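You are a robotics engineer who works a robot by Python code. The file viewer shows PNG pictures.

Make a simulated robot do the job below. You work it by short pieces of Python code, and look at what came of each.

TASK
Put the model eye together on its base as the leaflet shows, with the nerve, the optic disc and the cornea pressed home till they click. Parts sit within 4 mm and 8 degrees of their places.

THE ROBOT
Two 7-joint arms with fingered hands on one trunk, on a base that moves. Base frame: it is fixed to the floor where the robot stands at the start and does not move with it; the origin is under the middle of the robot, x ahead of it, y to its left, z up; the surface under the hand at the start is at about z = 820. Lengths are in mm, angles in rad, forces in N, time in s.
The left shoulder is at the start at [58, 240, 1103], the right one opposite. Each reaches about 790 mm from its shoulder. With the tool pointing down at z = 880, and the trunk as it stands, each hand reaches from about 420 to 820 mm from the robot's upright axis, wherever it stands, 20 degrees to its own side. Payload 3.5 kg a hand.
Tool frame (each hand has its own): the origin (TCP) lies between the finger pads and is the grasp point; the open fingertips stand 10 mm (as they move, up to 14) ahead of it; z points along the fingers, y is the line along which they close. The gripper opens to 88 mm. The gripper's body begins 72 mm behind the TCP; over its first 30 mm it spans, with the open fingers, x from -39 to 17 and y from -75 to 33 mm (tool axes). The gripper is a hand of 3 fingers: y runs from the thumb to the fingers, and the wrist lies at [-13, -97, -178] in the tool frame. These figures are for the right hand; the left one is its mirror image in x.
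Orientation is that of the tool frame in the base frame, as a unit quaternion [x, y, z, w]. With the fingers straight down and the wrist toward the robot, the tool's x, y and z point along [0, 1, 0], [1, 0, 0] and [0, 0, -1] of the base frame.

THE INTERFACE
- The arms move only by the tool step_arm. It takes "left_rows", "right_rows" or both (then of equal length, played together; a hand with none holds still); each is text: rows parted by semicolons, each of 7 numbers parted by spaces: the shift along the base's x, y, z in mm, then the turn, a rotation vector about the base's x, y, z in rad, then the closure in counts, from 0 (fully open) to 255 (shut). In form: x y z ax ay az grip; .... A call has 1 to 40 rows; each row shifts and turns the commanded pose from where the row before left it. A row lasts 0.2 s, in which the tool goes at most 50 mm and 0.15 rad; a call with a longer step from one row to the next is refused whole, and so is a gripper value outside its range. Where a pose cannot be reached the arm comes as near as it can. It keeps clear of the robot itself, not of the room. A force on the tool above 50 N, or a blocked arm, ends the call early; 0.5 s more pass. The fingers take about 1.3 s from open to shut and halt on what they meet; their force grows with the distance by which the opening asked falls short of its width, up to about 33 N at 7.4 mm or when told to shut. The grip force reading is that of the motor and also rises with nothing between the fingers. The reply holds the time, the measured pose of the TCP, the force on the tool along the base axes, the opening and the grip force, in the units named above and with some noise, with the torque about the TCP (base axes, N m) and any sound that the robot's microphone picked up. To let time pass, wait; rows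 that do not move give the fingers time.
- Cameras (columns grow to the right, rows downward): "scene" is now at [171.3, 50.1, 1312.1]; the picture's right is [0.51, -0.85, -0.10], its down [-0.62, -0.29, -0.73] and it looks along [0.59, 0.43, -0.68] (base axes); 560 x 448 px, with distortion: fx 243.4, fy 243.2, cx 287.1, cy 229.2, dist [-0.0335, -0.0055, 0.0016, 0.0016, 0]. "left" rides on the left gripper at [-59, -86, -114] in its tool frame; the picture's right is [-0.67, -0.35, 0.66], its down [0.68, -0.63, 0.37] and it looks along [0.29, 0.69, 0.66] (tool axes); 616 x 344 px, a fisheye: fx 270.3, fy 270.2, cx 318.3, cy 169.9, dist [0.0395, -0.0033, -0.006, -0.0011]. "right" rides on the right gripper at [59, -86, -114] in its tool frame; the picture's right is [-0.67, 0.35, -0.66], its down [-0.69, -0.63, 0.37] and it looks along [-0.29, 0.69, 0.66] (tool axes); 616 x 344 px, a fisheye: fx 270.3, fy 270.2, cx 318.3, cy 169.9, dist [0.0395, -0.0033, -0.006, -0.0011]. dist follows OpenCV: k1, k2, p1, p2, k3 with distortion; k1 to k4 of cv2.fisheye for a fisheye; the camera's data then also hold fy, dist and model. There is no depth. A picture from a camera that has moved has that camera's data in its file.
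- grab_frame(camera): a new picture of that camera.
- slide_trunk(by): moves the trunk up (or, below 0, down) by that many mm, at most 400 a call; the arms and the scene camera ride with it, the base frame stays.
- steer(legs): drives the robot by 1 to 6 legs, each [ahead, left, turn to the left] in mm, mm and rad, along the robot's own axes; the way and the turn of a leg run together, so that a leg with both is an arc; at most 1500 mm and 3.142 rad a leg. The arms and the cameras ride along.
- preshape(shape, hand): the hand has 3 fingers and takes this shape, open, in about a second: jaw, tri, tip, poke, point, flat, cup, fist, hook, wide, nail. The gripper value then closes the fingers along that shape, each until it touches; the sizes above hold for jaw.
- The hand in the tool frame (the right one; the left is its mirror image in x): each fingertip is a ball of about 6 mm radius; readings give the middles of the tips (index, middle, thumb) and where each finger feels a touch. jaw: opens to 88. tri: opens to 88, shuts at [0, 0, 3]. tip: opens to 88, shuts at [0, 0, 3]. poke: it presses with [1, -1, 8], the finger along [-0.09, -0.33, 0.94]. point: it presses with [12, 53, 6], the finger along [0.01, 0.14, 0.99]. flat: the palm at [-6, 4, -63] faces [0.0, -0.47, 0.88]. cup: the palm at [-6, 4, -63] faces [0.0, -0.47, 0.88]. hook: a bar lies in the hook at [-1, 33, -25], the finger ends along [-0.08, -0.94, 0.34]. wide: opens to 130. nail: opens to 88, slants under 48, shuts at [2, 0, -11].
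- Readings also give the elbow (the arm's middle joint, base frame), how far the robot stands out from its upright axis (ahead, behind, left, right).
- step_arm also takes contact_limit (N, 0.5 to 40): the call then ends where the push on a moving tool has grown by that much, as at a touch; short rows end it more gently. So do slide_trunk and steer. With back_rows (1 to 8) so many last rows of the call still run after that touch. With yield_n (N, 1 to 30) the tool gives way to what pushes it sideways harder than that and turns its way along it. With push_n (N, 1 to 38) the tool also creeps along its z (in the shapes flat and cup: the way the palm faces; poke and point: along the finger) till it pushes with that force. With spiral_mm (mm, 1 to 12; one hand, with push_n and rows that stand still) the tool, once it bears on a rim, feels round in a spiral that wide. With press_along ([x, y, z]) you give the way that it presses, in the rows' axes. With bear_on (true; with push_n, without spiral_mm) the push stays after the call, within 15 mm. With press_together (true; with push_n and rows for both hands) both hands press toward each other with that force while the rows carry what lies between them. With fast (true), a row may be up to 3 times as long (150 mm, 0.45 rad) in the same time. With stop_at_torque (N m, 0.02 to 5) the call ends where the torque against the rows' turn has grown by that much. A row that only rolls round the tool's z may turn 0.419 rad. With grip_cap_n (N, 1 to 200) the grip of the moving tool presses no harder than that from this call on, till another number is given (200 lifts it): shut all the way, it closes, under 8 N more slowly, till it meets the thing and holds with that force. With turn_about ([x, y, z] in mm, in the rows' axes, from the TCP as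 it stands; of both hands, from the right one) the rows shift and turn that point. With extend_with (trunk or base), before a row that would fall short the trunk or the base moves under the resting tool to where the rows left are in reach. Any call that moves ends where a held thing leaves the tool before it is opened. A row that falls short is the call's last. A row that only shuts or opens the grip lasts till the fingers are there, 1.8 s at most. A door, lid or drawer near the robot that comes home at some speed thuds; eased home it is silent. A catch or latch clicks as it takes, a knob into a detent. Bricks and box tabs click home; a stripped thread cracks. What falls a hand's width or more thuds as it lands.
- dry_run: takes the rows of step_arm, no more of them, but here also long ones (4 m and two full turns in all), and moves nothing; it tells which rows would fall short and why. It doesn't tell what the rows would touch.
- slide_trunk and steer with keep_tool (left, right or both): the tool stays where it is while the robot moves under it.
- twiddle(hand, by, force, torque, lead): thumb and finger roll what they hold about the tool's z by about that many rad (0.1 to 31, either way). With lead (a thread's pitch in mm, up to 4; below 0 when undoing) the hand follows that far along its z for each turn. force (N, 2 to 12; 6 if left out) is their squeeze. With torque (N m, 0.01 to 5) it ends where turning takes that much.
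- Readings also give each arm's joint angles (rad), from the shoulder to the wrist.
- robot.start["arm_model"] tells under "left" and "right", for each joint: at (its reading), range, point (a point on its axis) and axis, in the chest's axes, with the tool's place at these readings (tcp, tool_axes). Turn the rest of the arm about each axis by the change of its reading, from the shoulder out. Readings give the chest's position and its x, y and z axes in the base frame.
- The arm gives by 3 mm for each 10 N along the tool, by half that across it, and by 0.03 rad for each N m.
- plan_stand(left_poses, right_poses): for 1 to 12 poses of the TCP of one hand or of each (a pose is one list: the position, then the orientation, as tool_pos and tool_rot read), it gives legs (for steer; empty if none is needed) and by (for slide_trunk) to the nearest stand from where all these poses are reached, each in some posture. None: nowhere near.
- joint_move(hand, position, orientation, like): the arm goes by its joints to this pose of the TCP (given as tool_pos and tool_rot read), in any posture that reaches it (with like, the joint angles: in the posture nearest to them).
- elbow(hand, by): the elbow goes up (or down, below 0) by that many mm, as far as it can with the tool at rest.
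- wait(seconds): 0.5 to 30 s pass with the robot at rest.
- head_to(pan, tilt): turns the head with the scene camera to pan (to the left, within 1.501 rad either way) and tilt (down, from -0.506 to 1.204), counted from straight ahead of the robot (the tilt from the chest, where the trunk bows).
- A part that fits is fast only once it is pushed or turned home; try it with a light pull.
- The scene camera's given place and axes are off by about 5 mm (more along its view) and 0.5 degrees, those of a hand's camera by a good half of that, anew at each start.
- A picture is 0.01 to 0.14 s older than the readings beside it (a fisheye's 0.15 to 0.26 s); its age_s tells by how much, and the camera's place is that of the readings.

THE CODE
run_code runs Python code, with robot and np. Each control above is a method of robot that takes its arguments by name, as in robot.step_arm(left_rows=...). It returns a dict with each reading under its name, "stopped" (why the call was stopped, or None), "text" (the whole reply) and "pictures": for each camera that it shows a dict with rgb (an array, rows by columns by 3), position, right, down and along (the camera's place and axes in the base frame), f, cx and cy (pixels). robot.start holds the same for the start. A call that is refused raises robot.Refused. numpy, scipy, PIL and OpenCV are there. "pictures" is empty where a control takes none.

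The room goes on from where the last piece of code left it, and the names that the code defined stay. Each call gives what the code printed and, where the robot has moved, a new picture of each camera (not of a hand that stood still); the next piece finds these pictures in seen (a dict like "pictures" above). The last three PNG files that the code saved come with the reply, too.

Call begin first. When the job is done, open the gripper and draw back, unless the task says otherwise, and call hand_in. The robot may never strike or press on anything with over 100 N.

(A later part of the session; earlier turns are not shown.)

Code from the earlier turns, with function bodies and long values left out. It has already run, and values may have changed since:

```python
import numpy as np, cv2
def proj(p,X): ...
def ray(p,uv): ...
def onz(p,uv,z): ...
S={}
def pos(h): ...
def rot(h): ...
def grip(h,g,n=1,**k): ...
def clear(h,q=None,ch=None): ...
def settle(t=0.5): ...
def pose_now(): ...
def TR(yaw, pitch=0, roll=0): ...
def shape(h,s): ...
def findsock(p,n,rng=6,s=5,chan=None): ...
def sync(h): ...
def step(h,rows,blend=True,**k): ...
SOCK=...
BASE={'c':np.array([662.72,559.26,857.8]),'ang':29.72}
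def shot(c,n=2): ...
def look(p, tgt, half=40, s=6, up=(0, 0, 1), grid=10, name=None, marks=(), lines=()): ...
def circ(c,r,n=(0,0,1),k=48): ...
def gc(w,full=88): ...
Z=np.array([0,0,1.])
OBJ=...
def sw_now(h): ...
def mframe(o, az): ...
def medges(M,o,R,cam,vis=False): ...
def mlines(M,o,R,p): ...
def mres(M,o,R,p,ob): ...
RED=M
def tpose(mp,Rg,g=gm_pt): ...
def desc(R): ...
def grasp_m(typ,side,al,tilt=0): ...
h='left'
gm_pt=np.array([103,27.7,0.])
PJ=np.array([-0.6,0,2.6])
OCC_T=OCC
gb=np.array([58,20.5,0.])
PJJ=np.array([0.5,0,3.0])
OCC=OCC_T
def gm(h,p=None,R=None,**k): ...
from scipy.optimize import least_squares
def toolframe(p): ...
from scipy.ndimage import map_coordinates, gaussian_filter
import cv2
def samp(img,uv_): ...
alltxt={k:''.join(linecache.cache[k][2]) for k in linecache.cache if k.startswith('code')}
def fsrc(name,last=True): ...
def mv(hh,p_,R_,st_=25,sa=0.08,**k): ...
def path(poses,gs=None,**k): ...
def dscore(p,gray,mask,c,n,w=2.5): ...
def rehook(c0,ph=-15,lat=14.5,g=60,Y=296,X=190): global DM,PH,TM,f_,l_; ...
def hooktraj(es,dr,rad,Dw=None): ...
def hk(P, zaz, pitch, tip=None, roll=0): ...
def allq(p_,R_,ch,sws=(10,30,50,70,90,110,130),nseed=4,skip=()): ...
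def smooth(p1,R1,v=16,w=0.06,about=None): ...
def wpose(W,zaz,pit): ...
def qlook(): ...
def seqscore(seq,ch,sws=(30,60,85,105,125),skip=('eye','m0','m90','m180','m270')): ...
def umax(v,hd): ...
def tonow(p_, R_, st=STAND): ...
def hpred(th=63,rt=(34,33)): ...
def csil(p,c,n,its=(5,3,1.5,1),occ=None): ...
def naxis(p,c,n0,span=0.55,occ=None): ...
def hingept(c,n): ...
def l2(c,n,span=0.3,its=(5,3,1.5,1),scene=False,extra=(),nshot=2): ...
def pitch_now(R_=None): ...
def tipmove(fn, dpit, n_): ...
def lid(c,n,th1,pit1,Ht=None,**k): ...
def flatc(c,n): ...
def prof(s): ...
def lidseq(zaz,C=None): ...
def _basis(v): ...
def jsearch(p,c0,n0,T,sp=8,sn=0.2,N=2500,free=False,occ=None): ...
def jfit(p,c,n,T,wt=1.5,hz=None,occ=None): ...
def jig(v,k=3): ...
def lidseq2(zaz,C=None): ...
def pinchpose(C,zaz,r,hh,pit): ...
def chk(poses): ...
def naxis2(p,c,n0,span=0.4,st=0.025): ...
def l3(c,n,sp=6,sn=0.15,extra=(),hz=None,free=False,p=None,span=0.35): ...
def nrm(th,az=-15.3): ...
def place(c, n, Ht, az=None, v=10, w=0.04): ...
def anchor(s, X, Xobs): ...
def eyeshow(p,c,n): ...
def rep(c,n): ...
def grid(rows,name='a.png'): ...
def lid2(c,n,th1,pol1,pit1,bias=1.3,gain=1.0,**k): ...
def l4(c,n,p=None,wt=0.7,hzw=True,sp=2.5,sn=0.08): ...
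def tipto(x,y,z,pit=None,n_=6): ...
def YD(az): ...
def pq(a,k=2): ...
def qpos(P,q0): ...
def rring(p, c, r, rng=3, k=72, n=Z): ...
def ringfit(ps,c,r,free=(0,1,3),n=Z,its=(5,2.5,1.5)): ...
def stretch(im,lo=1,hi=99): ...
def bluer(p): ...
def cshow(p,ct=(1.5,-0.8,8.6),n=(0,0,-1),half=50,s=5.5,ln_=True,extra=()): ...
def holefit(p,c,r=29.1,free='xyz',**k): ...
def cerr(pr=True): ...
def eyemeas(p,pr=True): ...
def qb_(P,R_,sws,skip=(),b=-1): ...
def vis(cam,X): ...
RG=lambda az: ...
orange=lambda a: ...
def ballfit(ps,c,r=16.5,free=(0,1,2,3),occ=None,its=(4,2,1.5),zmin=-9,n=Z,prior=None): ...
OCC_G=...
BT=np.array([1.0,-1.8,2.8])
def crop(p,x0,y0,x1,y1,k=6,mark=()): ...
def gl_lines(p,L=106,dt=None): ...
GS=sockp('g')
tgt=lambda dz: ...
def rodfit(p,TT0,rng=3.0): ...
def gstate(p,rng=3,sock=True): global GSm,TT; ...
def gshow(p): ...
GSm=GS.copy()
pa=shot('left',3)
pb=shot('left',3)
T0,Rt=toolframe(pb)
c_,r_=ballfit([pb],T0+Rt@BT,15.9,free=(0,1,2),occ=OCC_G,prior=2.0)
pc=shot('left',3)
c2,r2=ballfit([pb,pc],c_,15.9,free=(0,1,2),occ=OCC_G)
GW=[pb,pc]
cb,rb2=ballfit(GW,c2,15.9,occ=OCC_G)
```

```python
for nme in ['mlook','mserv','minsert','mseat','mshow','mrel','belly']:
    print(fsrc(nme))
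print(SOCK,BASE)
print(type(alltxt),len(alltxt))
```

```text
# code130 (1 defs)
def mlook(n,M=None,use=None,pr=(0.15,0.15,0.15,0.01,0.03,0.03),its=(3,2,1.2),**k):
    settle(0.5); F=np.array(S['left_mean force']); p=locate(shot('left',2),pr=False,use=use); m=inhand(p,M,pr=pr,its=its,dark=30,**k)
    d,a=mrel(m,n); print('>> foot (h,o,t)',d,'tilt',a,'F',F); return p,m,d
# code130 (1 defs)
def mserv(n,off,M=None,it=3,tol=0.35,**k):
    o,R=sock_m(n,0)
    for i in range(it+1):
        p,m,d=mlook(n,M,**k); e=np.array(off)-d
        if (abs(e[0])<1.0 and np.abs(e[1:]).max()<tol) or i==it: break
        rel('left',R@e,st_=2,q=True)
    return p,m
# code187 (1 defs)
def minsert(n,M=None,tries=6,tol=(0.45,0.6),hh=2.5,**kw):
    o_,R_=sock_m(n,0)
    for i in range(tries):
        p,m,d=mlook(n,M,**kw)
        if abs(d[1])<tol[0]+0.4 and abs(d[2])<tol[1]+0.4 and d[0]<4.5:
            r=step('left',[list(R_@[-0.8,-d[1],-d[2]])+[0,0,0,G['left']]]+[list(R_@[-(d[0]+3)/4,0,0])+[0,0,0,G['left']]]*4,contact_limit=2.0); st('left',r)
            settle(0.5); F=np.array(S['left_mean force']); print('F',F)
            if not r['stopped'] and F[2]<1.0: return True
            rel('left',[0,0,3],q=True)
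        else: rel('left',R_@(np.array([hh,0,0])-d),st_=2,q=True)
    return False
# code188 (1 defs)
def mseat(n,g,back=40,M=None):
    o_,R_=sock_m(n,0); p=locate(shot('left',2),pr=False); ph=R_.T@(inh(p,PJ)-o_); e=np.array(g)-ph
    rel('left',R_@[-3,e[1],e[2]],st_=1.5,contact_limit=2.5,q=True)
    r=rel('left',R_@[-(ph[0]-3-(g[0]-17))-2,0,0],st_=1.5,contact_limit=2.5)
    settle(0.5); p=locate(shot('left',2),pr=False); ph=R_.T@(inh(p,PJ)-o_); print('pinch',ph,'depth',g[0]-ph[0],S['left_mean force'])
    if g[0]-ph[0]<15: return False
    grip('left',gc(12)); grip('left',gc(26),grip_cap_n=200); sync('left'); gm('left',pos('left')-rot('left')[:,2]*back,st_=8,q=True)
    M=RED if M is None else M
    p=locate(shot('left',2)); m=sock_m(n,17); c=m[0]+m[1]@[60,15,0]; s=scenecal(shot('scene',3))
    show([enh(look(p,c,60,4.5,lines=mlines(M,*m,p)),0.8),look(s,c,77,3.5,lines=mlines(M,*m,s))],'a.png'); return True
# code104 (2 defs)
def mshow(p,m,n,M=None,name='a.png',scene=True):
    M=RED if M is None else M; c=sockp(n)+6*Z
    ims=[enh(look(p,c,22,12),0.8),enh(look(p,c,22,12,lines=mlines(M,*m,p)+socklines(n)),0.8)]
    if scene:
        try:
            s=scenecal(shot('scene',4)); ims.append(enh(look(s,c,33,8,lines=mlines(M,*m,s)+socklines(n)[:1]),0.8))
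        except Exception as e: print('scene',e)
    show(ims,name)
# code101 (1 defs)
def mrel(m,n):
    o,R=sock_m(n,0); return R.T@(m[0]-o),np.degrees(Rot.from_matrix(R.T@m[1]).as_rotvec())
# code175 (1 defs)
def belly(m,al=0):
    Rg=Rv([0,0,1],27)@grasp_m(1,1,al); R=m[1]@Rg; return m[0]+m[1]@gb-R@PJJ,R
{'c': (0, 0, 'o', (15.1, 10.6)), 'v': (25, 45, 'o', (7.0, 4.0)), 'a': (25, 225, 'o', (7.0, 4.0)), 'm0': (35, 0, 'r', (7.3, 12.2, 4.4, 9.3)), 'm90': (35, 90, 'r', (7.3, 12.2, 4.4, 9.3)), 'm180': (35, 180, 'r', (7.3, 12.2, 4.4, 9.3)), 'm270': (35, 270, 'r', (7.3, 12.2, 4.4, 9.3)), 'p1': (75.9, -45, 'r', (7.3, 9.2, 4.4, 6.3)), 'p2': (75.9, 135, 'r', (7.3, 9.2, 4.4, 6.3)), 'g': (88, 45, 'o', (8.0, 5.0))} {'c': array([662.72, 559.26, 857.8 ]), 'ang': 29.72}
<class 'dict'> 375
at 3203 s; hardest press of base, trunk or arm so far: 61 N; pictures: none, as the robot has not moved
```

```python
ks=list(alltxt.keys()); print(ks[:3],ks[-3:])
def calltxt(i):
    for k in (i,'code%d'%i,str(i)):
        if k in alltxt: return alltxt[k]
for i in list(range(175,201)):
    t=calltxt(i); print('#####',i); print(t[:1100] if t else None)
```

```text
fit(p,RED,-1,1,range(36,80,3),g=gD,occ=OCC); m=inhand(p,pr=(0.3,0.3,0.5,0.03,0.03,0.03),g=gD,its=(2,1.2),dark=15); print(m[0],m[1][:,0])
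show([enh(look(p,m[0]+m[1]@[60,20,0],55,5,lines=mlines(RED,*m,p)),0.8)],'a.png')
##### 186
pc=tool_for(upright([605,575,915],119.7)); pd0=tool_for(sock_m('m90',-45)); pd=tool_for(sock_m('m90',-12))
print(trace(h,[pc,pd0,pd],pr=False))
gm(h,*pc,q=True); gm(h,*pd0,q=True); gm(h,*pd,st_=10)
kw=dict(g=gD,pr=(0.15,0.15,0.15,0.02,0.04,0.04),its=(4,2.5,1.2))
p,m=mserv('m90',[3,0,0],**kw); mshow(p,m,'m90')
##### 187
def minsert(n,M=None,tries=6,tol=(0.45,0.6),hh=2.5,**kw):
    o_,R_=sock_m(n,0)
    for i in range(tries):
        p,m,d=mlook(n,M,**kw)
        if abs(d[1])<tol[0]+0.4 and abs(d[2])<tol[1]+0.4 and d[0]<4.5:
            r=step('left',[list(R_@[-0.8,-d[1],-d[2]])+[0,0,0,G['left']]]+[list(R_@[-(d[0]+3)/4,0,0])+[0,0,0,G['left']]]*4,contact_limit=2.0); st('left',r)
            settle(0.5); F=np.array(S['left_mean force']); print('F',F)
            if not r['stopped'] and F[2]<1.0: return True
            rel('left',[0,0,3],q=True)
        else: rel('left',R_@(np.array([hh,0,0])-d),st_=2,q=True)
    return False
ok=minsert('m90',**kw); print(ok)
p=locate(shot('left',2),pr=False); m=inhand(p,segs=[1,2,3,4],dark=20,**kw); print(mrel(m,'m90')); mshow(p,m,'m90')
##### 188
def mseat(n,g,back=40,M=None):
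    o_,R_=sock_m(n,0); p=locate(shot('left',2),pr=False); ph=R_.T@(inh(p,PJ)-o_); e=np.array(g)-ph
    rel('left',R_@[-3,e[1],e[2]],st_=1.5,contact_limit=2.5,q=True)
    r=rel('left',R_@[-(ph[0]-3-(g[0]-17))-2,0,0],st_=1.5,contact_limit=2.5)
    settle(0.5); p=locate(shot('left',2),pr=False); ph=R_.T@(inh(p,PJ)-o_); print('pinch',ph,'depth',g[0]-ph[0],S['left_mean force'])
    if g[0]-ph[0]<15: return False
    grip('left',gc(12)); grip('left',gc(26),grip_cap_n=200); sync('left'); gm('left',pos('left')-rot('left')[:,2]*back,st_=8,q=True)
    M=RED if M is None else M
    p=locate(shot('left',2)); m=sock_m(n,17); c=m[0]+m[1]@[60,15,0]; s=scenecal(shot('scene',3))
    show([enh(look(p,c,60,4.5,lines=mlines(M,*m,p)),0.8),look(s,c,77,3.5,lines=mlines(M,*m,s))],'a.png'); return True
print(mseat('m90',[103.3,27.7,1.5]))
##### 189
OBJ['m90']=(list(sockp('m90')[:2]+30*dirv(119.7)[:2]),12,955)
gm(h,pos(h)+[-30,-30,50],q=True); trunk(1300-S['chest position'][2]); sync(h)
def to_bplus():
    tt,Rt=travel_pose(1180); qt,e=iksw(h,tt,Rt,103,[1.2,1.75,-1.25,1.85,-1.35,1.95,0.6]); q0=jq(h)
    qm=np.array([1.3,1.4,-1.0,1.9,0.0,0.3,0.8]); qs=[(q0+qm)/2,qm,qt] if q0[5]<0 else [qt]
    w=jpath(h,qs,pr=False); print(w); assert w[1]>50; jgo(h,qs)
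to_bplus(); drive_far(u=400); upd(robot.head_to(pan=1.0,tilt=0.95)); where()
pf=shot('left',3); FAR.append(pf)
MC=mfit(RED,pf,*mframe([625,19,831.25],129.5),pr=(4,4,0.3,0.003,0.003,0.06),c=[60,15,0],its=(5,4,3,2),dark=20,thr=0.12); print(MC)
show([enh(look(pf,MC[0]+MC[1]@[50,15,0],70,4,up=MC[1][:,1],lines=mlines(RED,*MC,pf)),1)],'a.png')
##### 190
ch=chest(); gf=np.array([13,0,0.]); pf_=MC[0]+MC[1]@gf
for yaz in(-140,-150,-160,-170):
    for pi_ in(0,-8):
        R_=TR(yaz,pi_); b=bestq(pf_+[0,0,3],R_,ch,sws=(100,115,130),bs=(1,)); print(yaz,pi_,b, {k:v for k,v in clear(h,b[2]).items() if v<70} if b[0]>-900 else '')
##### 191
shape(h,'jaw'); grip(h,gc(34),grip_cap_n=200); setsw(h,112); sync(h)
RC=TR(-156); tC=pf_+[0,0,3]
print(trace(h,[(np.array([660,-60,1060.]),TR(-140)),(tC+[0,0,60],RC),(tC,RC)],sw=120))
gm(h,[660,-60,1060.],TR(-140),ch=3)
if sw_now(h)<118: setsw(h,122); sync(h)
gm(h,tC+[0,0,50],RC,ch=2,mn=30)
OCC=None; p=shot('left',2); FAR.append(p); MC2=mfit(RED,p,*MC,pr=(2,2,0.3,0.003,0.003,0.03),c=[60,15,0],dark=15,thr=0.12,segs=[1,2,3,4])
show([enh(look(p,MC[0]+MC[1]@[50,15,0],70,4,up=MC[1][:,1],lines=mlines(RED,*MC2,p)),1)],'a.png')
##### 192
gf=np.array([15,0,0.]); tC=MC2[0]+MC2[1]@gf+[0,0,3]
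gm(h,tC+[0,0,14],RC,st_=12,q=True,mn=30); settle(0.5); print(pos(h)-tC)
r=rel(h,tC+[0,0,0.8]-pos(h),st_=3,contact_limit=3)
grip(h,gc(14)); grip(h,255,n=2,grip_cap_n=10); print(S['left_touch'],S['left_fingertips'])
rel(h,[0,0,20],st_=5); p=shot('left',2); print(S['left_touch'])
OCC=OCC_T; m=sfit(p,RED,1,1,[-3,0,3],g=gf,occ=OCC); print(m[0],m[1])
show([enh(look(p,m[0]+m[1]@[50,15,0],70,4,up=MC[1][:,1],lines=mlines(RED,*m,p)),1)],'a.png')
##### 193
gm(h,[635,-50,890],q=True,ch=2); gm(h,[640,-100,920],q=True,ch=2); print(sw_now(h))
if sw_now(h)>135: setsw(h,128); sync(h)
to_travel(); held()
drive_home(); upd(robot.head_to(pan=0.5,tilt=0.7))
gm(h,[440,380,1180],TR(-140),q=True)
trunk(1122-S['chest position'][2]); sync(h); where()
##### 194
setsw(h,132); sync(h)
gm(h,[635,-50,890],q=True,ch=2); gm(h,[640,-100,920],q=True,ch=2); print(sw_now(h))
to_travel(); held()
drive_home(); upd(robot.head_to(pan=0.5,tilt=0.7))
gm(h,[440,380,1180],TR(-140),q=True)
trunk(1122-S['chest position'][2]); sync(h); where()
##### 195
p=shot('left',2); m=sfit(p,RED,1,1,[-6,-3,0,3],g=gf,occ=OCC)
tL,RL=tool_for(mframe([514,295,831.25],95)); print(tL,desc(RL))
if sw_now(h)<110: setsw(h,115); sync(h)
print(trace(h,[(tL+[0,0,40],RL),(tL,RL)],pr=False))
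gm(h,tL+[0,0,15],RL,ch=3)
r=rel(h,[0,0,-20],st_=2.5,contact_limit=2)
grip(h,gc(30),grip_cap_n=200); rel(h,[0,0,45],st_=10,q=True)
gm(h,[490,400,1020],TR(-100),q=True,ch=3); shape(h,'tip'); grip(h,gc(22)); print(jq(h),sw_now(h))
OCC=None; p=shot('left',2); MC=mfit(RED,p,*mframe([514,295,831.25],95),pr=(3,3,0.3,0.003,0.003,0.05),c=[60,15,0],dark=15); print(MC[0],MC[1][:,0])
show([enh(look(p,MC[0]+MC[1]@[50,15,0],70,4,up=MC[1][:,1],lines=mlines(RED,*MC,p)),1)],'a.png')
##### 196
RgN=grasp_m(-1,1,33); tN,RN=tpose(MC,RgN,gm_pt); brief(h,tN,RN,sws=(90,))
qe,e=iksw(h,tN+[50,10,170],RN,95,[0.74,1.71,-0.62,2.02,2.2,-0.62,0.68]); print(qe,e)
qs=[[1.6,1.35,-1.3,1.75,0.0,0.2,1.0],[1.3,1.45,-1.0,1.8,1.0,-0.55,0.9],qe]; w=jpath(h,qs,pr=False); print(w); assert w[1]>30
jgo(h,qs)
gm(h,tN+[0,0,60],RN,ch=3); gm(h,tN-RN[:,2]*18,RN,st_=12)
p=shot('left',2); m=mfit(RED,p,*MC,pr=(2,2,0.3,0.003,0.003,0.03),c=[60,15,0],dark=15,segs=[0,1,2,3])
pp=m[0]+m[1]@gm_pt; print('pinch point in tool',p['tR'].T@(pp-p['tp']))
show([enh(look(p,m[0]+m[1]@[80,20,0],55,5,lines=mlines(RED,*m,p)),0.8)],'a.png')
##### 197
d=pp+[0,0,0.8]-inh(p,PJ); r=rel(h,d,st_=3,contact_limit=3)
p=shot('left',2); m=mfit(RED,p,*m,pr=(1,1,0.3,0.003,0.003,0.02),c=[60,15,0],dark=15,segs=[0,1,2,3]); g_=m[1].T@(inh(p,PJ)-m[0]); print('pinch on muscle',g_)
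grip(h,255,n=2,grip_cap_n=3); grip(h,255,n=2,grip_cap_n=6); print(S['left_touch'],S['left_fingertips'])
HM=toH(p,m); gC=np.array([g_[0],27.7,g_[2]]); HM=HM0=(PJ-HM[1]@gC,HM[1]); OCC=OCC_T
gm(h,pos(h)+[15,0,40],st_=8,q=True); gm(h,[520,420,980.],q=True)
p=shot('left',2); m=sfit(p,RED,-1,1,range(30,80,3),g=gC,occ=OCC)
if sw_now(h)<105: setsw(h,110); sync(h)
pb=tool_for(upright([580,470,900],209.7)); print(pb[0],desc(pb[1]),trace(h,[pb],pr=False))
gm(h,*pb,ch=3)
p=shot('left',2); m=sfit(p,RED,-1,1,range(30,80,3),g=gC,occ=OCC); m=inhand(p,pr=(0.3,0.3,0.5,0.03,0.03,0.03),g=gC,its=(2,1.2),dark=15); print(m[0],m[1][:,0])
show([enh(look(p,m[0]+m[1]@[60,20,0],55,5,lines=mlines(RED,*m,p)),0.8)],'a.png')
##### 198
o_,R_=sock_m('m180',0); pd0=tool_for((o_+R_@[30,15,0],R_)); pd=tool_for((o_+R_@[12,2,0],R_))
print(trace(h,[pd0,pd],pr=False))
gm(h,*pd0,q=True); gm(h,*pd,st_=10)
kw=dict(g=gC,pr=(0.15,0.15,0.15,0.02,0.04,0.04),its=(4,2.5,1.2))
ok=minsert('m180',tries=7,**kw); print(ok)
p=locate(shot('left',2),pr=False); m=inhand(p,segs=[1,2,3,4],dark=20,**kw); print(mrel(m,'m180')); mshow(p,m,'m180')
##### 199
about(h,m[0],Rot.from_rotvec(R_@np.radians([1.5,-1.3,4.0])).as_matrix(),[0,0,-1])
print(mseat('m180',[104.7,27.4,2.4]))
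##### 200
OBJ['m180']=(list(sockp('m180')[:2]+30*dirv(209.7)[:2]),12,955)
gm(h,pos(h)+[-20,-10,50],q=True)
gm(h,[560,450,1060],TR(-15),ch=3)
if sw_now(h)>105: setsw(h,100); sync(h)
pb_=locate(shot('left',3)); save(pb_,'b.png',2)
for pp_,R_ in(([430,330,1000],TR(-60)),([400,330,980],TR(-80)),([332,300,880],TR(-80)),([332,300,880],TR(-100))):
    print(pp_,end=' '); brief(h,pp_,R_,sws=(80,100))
at 3203 s; hardest press of base, trunk or arm so far: 61 N; pictures: none, as the robot has not moved
```

```python
for nme in ['mobs','mres','mlines','mverts','silh','toW','toH','Ryz','redp','socklines','rel','scenecal']:
    print(fsrc(nme))
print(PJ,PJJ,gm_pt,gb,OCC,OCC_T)
```

```text
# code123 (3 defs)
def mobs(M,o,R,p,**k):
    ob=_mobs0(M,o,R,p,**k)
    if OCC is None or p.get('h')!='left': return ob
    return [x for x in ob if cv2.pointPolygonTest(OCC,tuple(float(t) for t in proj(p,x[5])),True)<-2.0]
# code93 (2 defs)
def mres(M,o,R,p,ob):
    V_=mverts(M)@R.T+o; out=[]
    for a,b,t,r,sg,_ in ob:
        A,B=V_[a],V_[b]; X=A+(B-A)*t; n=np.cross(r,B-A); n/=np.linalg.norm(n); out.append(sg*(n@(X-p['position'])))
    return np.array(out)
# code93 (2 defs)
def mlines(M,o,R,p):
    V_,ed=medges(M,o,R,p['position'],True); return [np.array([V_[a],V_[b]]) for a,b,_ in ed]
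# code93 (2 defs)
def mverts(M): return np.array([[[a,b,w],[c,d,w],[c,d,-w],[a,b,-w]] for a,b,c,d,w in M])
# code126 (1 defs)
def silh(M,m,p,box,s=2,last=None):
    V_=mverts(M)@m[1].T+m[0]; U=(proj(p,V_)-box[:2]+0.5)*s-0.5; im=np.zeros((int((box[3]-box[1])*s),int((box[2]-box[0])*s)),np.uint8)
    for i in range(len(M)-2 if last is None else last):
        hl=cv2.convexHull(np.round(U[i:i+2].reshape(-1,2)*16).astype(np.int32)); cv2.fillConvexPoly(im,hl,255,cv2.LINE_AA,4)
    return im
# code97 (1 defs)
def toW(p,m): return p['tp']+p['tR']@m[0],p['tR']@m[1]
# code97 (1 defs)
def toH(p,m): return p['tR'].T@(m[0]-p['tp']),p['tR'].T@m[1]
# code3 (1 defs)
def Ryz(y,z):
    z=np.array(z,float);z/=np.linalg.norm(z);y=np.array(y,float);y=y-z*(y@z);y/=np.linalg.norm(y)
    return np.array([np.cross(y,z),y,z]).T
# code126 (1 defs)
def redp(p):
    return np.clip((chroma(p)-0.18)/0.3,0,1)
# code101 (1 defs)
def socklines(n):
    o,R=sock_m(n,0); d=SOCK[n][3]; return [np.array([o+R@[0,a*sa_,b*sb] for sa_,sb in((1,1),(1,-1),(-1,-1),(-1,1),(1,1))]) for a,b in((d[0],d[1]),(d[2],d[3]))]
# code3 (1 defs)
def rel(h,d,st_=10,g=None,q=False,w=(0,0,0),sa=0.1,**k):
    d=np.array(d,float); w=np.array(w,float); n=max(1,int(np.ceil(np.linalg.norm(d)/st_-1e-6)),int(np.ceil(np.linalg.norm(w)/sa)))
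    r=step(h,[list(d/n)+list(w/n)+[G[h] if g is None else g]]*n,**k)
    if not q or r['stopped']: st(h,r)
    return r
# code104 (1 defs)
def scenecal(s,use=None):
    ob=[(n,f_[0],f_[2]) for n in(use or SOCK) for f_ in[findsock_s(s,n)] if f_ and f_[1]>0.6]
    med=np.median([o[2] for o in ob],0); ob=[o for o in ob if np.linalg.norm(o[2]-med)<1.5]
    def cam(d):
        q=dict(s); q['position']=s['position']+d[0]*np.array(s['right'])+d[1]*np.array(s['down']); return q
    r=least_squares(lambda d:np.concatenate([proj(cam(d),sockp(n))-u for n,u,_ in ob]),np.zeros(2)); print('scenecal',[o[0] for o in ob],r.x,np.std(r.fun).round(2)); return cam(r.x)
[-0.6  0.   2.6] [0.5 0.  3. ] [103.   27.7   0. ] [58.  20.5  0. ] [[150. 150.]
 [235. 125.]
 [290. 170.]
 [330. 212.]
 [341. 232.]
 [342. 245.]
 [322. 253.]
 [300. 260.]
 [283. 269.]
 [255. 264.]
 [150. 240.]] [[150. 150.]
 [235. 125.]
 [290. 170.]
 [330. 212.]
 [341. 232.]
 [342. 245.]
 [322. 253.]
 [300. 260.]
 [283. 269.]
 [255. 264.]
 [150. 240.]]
at 3203 s; hardest press of base, trunk or arm so far: 61 N; pictures: none, as the robot has not moved
```

```python
ch=(np.array(S['chest position']),np.array(S['chest axes']).T); print(ch[0],pose_now())
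MP1=mframe([300,195,828.5],8)
for al in (20,33,45):
    tN,RN=tpose(MP1,grasp_m(-1,1,al),np.array([98,-8,0.])); print(al,tN,desc(RN)); pq(qb_(tN,RN,(50,70,90,110),skip=('table',)),2)
for P_,R2 in (((420,250,900),TR(-90)),((400,230,880),TR(-90,0,-20)),((380,240,880),TR(-100,0,-30))):
    print(P_); pq(qb_(np.array(P_,float),R2,(50,70,90,110),skip=('table',)),1)
```

```text
[   8.8  180.2 1204. ] [ 38.82 175.49 -21.89]
20 [399.6  200.92 830.74] y az -82 z az -172 el -70
    [(76, 50, '[ 0.45  0.63 -0.55  1.75  1.77 -1.52 -0.  ]', 0.76, ('leaf', 76)), (76, 70, '[ 0.63  0.83 -0.86  1.76  1.84 -1.18 -0.08]', 0.75, ('leaf', 76))]
33 [400.06 200.98 830.35] y az -82 z az -172 el -57
    [(80, 50, '[ 0.51  0.59 -0.55  1.56  2.01 -1.63  0.  ]', 0.85, ('leaf', 97)), (80, 70, '[ 0.67  0.78 -0.86  1.57  2.14 -1.31 -0.14]', 0.72, ('leaf', 97))]
45 [400.4  201.03 829.91] y az -82 z az -172 el -45
    [(80, 50, '[ 0.56  0.55 -0.55  1.36  2.23 -1.75  0.02]', 0.64, ('rack', 104)), (61, 70, '[ 0.7   0.71 -0.88  1.37  2.39 -1.47 -0.15]', 0.48, ('rack', 104))]
(420, 250, 900)
    [(60, 50, '[ 0.39  0.74 -0.36  2.05  1.73 -1.66 -0.07]', 0.46, ('leaf', 88))]
(400, 230, 880)
    [(80, 50, '[ 0.48  0.68 -0.45  1.82  1.99 -1.76  0.03]', 0.69, ('leaf', 82))]
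(380, 240, 880)
    [(77, 50, '[ 0.54  0.65 -0.48  1.69  2.26 -2.    0.06]', 0.6, ('leaf', 85))]
at 3203 s; hardest press of base, trunk or arm so far: 61 N; pictures: none, as the robot has not moved
```

```python
print(fsrc('shape'))
mv(h,np.array([670,620,1090.]),TR(40)); gm(h,np.array([600,420,1080.]),TR(0)); gm(h,np.array([500,310,1000.]),TR(-70))
shape(h,'tip'); grip(h,gc(30),grip_cap_n=200)
PV=[]
for P_,R2 in (((420,250,900),TR(-90)),((385,215,880),TR(-95,0,-20)),((400,290,870),TR(-100,10,-15))):
    gm(h,np.array(P_,float),R2); settle(); PV.append(shot('left',4)); print(sw_now(h),min(clear(h).items(),key=lambda x:x[1]))
grid([[look(p,[352,197,828.],(68,25),8,up=Z)] for p in PV])
```

```text
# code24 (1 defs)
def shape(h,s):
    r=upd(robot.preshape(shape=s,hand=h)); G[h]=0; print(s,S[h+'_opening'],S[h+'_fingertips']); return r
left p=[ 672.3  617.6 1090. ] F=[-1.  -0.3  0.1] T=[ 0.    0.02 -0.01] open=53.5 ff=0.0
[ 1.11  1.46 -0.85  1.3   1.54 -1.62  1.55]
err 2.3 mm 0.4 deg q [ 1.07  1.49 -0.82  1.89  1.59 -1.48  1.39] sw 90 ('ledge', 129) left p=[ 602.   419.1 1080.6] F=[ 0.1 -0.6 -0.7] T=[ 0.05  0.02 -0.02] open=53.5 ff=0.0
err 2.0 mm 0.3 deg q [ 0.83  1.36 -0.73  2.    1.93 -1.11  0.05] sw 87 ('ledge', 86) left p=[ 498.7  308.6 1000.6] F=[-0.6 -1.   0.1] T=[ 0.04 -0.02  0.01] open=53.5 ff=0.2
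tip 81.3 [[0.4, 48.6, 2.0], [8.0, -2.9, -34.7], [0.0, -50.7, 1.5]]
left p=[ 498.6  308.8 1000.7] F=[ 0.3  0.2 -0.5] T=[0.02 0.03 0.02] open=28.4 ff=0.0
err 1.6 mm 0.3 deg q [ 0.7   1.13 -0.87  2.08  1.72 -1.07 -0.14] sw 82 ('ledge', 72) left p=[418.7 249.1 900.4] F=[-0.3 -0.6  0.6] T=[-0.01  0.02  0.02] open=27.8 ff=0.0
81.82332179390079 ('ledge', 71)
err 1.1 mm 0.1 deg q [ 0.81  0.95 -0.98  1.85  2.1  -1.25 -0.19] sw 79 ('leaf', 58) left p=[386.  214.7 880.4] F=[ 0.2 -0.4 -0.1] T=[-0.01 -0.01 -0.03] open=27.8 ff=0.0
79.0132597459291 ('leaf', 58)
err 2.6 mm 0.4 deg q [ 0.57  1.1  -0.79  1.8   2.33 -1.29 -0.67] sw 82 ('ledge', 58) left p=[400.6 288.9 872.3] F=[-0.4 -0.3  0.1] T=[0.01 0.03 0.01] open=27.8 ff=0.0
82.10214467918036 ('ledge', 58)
at 3225 s; hardest press of base, trunk or arm so far: 61 N; pictures: scene, left, a.png
```

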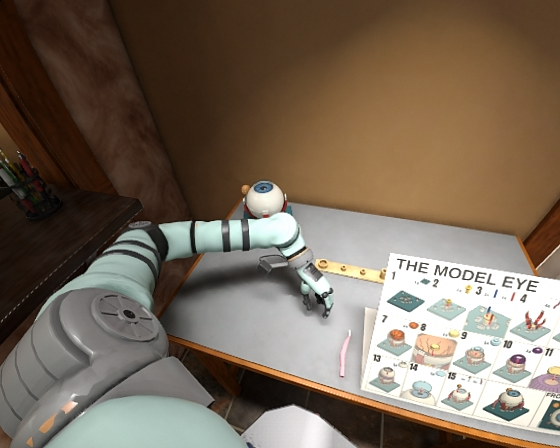

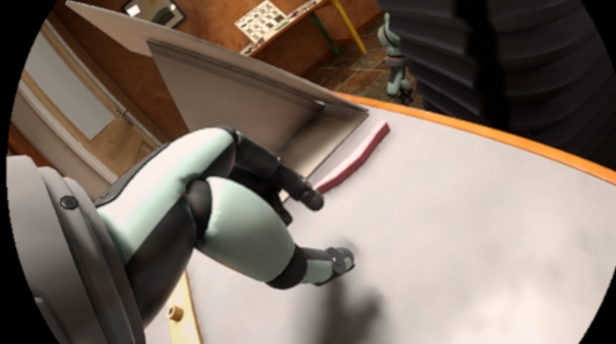

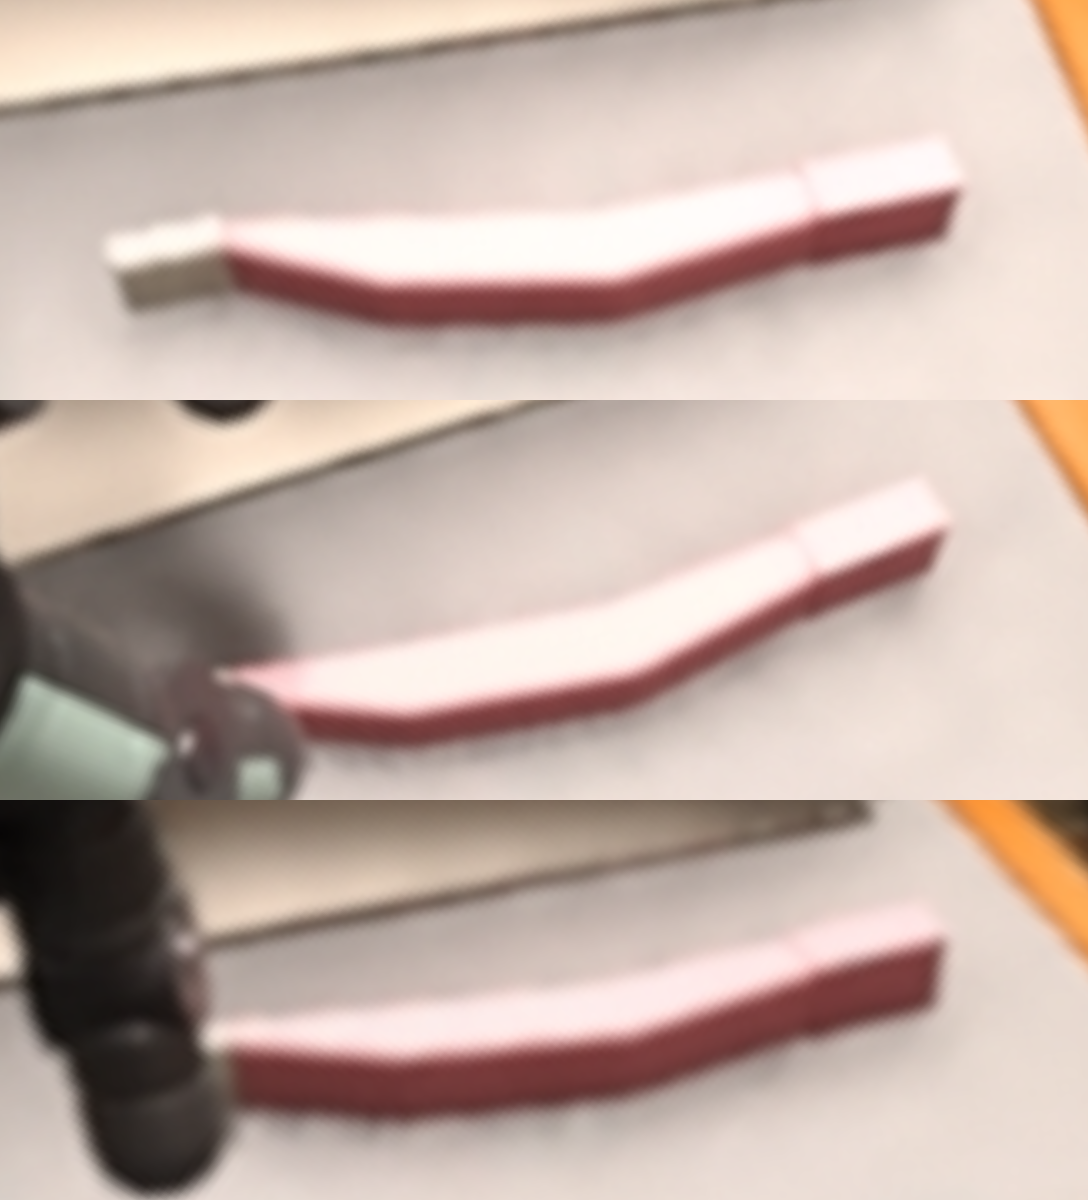

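```python
def pick(p,tgt,half,s,pts,z,up=Z):
    look(p,tgt,half,s,up=up); return np.array([onz(p,look.inv(u_,v_),z) for u_,v_ in pts])
print(fsrc('onz')); print(fsrc('medges')); print(fsrc('_mobs0') if 'def _mobs0' in alltxt else ''); 
zt=822.7+11.3
inner=[(946,136),(803,167),(598,207),(385,213),(220,219),(103,237)]; outer=[(962,184),(818,213),(622,277),(382,283),(228,249),(113,266)]
I_=pick(PV[0],[352,197,828.],(68,25),8,inner,zt); O_=pick(PV[0],[352,197,828.],(68,25),8,outer,zt)
bot=pick(PV[0],[352,197,828.],(68,25),8,[(945,238),(810,262),(617,318),(388,324),(238,289),(130,310)],822.7)
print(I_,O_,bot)
```

```text
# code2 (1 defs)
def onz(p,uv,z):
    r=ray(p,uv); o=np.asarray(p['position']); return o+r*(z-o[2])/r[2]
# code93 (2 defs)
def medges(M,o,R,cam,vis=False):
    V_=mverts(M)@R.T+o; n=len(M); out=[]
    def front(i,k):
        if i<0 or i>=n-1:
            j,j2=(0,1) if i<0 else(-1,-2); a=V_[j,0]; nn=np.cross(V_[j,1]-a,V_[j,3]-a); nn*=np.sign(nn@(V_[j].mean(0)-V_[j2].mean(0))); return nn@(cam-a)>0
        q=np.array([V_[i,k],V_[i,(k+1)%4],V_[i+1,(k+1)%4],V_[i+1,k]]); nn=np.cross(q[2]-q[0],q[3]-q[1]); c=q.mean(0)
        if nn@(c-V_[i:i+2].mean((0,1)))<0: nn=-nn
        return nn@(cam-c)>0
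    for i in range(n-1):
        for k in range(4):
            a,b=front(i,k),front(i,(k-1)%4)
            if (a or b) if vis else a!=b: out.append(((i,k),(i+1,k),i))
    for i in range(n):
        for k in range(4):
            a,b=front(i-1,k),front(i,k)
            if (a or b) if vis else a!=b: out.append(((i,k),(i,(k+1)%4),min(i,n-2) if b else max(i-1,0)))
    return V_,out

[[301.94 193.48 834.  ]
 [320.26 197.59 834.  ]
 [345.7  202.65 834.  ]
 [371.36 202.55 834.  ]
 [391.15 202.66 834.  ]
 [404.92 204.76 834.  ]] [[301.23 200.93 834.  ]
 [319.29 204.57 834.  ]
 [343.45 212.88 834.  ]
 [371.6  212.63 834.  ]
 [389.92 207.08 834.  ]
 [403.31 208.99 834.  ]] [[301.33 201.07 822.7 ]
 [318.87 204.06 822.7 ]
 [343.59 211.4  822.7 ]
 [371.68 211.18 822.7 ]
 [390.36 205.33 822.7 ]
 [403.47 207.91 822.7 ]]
at 3225 s; hardest press of base, trunk or arm so far: 61 N; pictures: none, as the robot has not moved
```

```python
print(fsrc('mobs')); 
for i in range(90,125):
    t=calltxt(i)
    if t and 'def mobs' in t: print(i,t[t.index('def mobs'):][:1500])
o0=(I_[0]+O_[0])/2; az0=np.degrees(np.arctan2(*((I_[1]+O_[1])/2-o0)[1::-1])); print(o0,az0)
MP1=mframe([o0[0],o0[1],828.4],az0); a=(I_-MP1[0])@MP1[1]; b=(O_-MP1[0])@MP1[1]
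PINK=np.c_[a[:,:2],b[:,:2],[5.6,5.6,5.3,5.3,5.0,5.0]]; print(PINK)
```

```text
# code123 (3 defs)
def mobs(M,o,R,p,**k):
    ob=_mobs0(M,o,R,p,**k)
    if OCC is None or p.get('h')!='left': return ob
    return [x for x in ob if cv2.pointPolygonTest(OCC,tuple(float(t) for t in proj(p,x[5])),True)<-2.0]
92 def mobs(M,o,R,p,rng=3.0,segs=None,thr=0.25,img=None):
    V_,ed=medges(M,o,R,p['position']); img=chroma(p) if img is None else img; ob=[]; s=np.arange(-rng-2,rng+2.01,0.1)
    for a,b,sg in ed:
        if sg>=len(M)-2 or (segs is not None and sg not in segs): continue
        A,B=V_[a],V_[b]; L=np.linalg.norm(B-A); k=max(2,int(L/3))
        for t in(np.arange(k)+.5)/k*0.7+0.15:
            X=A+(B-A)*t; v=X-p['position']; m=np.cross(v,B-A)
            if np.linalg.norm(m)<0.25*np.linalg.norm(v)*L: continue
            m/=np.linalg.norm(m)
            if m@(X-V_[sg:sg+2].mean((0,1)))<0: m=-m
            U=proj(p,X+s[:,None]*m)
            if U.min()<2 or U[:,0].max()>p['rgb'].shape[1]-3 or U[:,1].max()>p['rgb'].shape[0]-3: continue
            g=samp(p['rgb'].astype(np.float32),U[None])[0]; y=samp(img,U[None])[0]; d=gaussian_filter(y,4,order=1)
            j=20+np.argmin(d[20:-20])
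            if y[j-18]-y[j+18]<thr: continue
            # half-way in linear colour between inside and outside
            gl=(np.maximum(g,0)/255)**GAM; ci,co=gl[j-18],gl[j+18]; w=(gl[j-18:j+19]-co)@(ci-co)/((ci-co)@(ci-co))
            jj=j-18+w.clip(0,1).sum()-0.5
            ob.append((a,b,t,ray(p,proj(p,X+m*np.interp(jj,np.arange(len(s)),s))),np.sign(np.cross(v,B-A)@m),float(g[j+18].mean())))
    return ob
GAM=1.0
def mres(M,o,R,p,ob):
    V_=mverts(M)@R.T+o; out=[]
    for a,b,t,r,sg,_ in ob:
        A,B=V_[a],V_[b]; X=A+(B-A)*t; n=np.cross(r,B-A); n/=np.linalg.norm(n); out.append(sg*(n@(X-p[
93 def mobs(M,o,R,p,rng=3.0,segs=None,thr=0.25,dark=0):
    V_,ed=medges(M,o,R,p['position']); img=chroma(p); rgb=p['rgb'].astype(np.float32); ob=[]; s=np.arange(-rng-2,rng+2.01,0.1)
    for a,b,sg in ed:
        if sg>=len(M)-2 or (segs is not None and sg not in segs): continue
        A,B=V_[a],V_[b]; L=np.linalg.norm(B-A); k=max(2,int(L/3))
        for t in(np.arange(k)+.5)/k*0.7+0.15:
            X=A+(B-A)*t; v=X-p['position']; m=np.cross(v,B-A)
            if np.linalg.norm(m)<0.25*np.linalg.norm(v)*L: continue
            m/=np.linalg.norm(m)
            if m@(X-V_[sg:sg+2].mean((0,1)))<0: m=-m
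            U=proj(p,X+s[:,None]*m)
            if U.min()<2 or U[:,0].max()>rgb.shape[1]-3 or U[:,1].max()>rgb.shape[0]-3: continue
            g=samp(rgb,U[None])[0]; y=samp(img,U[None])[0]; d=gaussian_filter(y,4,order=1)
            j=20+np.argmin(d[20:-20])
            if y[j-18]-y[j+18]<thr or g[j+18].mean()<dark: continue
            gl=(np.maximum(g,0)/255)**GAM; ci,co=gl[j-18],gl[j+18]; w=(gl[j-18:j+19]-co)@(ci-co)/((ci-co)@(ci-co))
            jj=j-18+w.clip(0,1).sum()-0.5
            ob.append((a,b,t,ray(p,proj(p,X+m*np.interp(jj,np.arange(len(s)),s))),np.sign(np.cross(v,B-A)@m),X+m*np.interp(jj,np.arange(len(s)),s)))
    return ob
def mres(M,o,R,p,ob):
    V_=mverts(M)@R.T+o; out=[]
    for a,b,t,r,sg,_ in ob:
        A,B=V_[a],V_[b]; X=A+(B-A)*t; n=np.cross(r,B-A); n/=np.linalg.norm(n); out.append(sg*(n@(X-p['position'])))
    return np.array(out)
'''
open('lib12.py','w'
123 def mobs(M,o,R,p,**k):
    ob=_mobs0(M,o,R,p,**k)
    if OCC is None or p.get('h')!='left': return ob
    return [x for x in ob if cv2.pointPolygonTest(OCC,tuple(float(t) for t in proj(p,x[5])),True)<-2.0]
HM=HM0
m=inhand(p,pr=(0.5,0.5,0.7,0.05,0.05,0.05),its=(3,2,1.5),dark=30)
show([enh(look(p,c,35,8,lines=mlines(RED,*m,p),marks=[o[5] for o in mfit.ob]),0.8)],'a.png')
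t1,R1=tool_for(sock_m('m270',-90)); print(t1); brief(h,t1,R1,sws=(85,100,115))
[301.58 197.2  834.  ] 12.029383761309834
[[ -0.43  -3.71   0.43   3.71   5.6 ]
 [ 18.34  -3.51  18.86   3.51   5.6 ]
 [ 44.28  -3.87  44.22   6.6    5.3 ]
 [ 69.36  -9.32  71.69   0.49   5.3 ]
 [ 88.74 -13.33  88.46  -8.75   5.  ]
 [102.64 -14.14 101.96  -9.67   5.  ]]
at 3225 s; hardest press of base, trunk or arm so far: 61 N; pictures: none, as the robot has not moved
```

```python
def eobs(M,o,R,p,rng=2.0,segs=None,occ=None,minc=5,vis=True,sp=2.5):
    V_,ed=medges(M,o,R,p['position'],vis); rgb=p['rgb'].astype(np.float32); ob=[]; s=np.arange(-rng-1.5,rng+1.51,0.1); n=len(M)
    sil=set((a,b) for a,b,_ in medges(M,o,R,p['position'],False)[1])
    for a,b,sg in ed:
        if segs is not None and sg not in segs: continue
        if a[0]==b[0] and 0<a[0]<n-1: continue
        A,B=V_[a],V_[b]; L=np.linalg.norm(B-A); k=max(2,int(L/sp))
        for t in(np.arange(k)+.5)/k*0.7+0.15:
            X=A+(B-A)*t; v=X-p['position']; m=np.cross(v,B-A)
            if np.linalg.norm(m)<0.25*np.linalg.norm(v)*L: continue
            m/=np.linalg.norm(m); U=proj(p,X+s[:,None]*m)
            if U.min()<2 or U[:,0].max()>rgb.shape[1]-3 or U[:,1].max()>rgb.shape[0]-3: continue
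            if occ is not None and cv2.pointPolygonTest(occ,tuple(float(x) for x in U[len(s)//2]),True)>-2.5: continue
            g=samp(rgb,U[None])[0]; d=np.linalg.norm(gaussian_filter(g,(3.5,0),order=(1,0))*10,axis=1)/np.sqrt(3)
            pk=[j for j in range(15,len(s)-15) if d[j]>=d[j-1] and d[j]>d[j+1] and d[j]>minc]
            if not pk: continue
            j=max(pk,key=lambda j:np.sqrt(d[j])*np.exp(-0.5*(s[j]/rng)**2)); Xe=X+m*s[j]
            ob.append((a,b,t,ray(p,U[j]),np.sign(np.cross(v,B-A)@m),Xe))
    return ob
OCT=lambda p:None
def finger_occ(p):
    # polygon round the fingers of the 'tip' shape, from the fingertip readings
    return None
P0=PINK.copy(); P0[0,:4]=[0,-3.8,0,3.8]; P0[1,:4]=[18.5,-3.8,18.5,3.8]
occs=[None,None,None]; sgs=[None,[0,1,2],[0,1,2,3]]
def unp(x):
    M=P0.copy(); M[0,1]=M[1,1]=-x[0]; M[0,3]=M[1,3]=x[0]; M[1,0]=M[1,2]=x[1]; M[:2,4]=x[2]; M[2:]=P0[2:]+x[3:23].reshape(4,5)
    M[5,4]=M[4,4]
    ms=[mframe([MP1[0][0]+x[23]+x[26+3*i],MP1[0][1]+x[24]+x[27+3*i],822.7+x[2]+x[28+3*i]],az0+x[25]) for i in range(3)]
    return M,ms
x=np.zeros(35); x[:3]=[3.8,18.5,5.6]; x00=x.copy(); pr=np.r_[0.5,1,0.5,np.tile([1.5,1,1.5,1,0.5],4),2,2,2,[0.7]*9]
for rng in (2.0,1.5,1.0):
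    M,ms=unp(x); obs=[eobs(M,*m,p,rng,sg) for m,p,sg in zip(ms,PV,sgs)]
    def f(x):
        M,ms=unp(x); return np.concatenate([mres(M,*m,p,ob)/0.25 for m,p,ob in zip(ms,PV,obs)]+[(x-x00)/pr])
    x=least_squares(f,x,loss='soft_l1').x
PINK,ms=unp(x); print(PINK,x[23:],[len(o) for o in obs],np.median(abs(f(x)))*0.25); MP1=mframe([MP1[0][0]+x[23],MP1[0][1]+x[24],822.7+x[2]],az0+x[25]); print(MP1[0],az0+x[25])
grid([[look(p,[352,197,828.],(68,22),8,up=Z,lines=mlines(PINK,*m,p))] for p,m in zip(PV,ms)])
```

```text
[[  0.    -4.07   0.     4.07   5.26]
 [ 18.26  -4.07  18.26   4.07   5.26]
 [ 42.6   -3.54  44.97   6.56   4.56]
 [ 69.31  -9.05  71.43   0.56   4.86]
 [ 89.3  -14.1   88.58  -9.12   4.7 ]
 [102.92 -14.71 102.08  -9.54   4.7 ]] [ 0.31 -0.33 -0.06 -0.15 -0.11 -0.13 -0.43 -0.87 -0.4   0.91  1.33  1.73] [131, 87, 111] 0.11688352221888643
[301.89 196.87 827.96] 11.971390498386562
at 3225 s; hardest press of base, trunk or arm so far: 61 N; pictures: a.png
```

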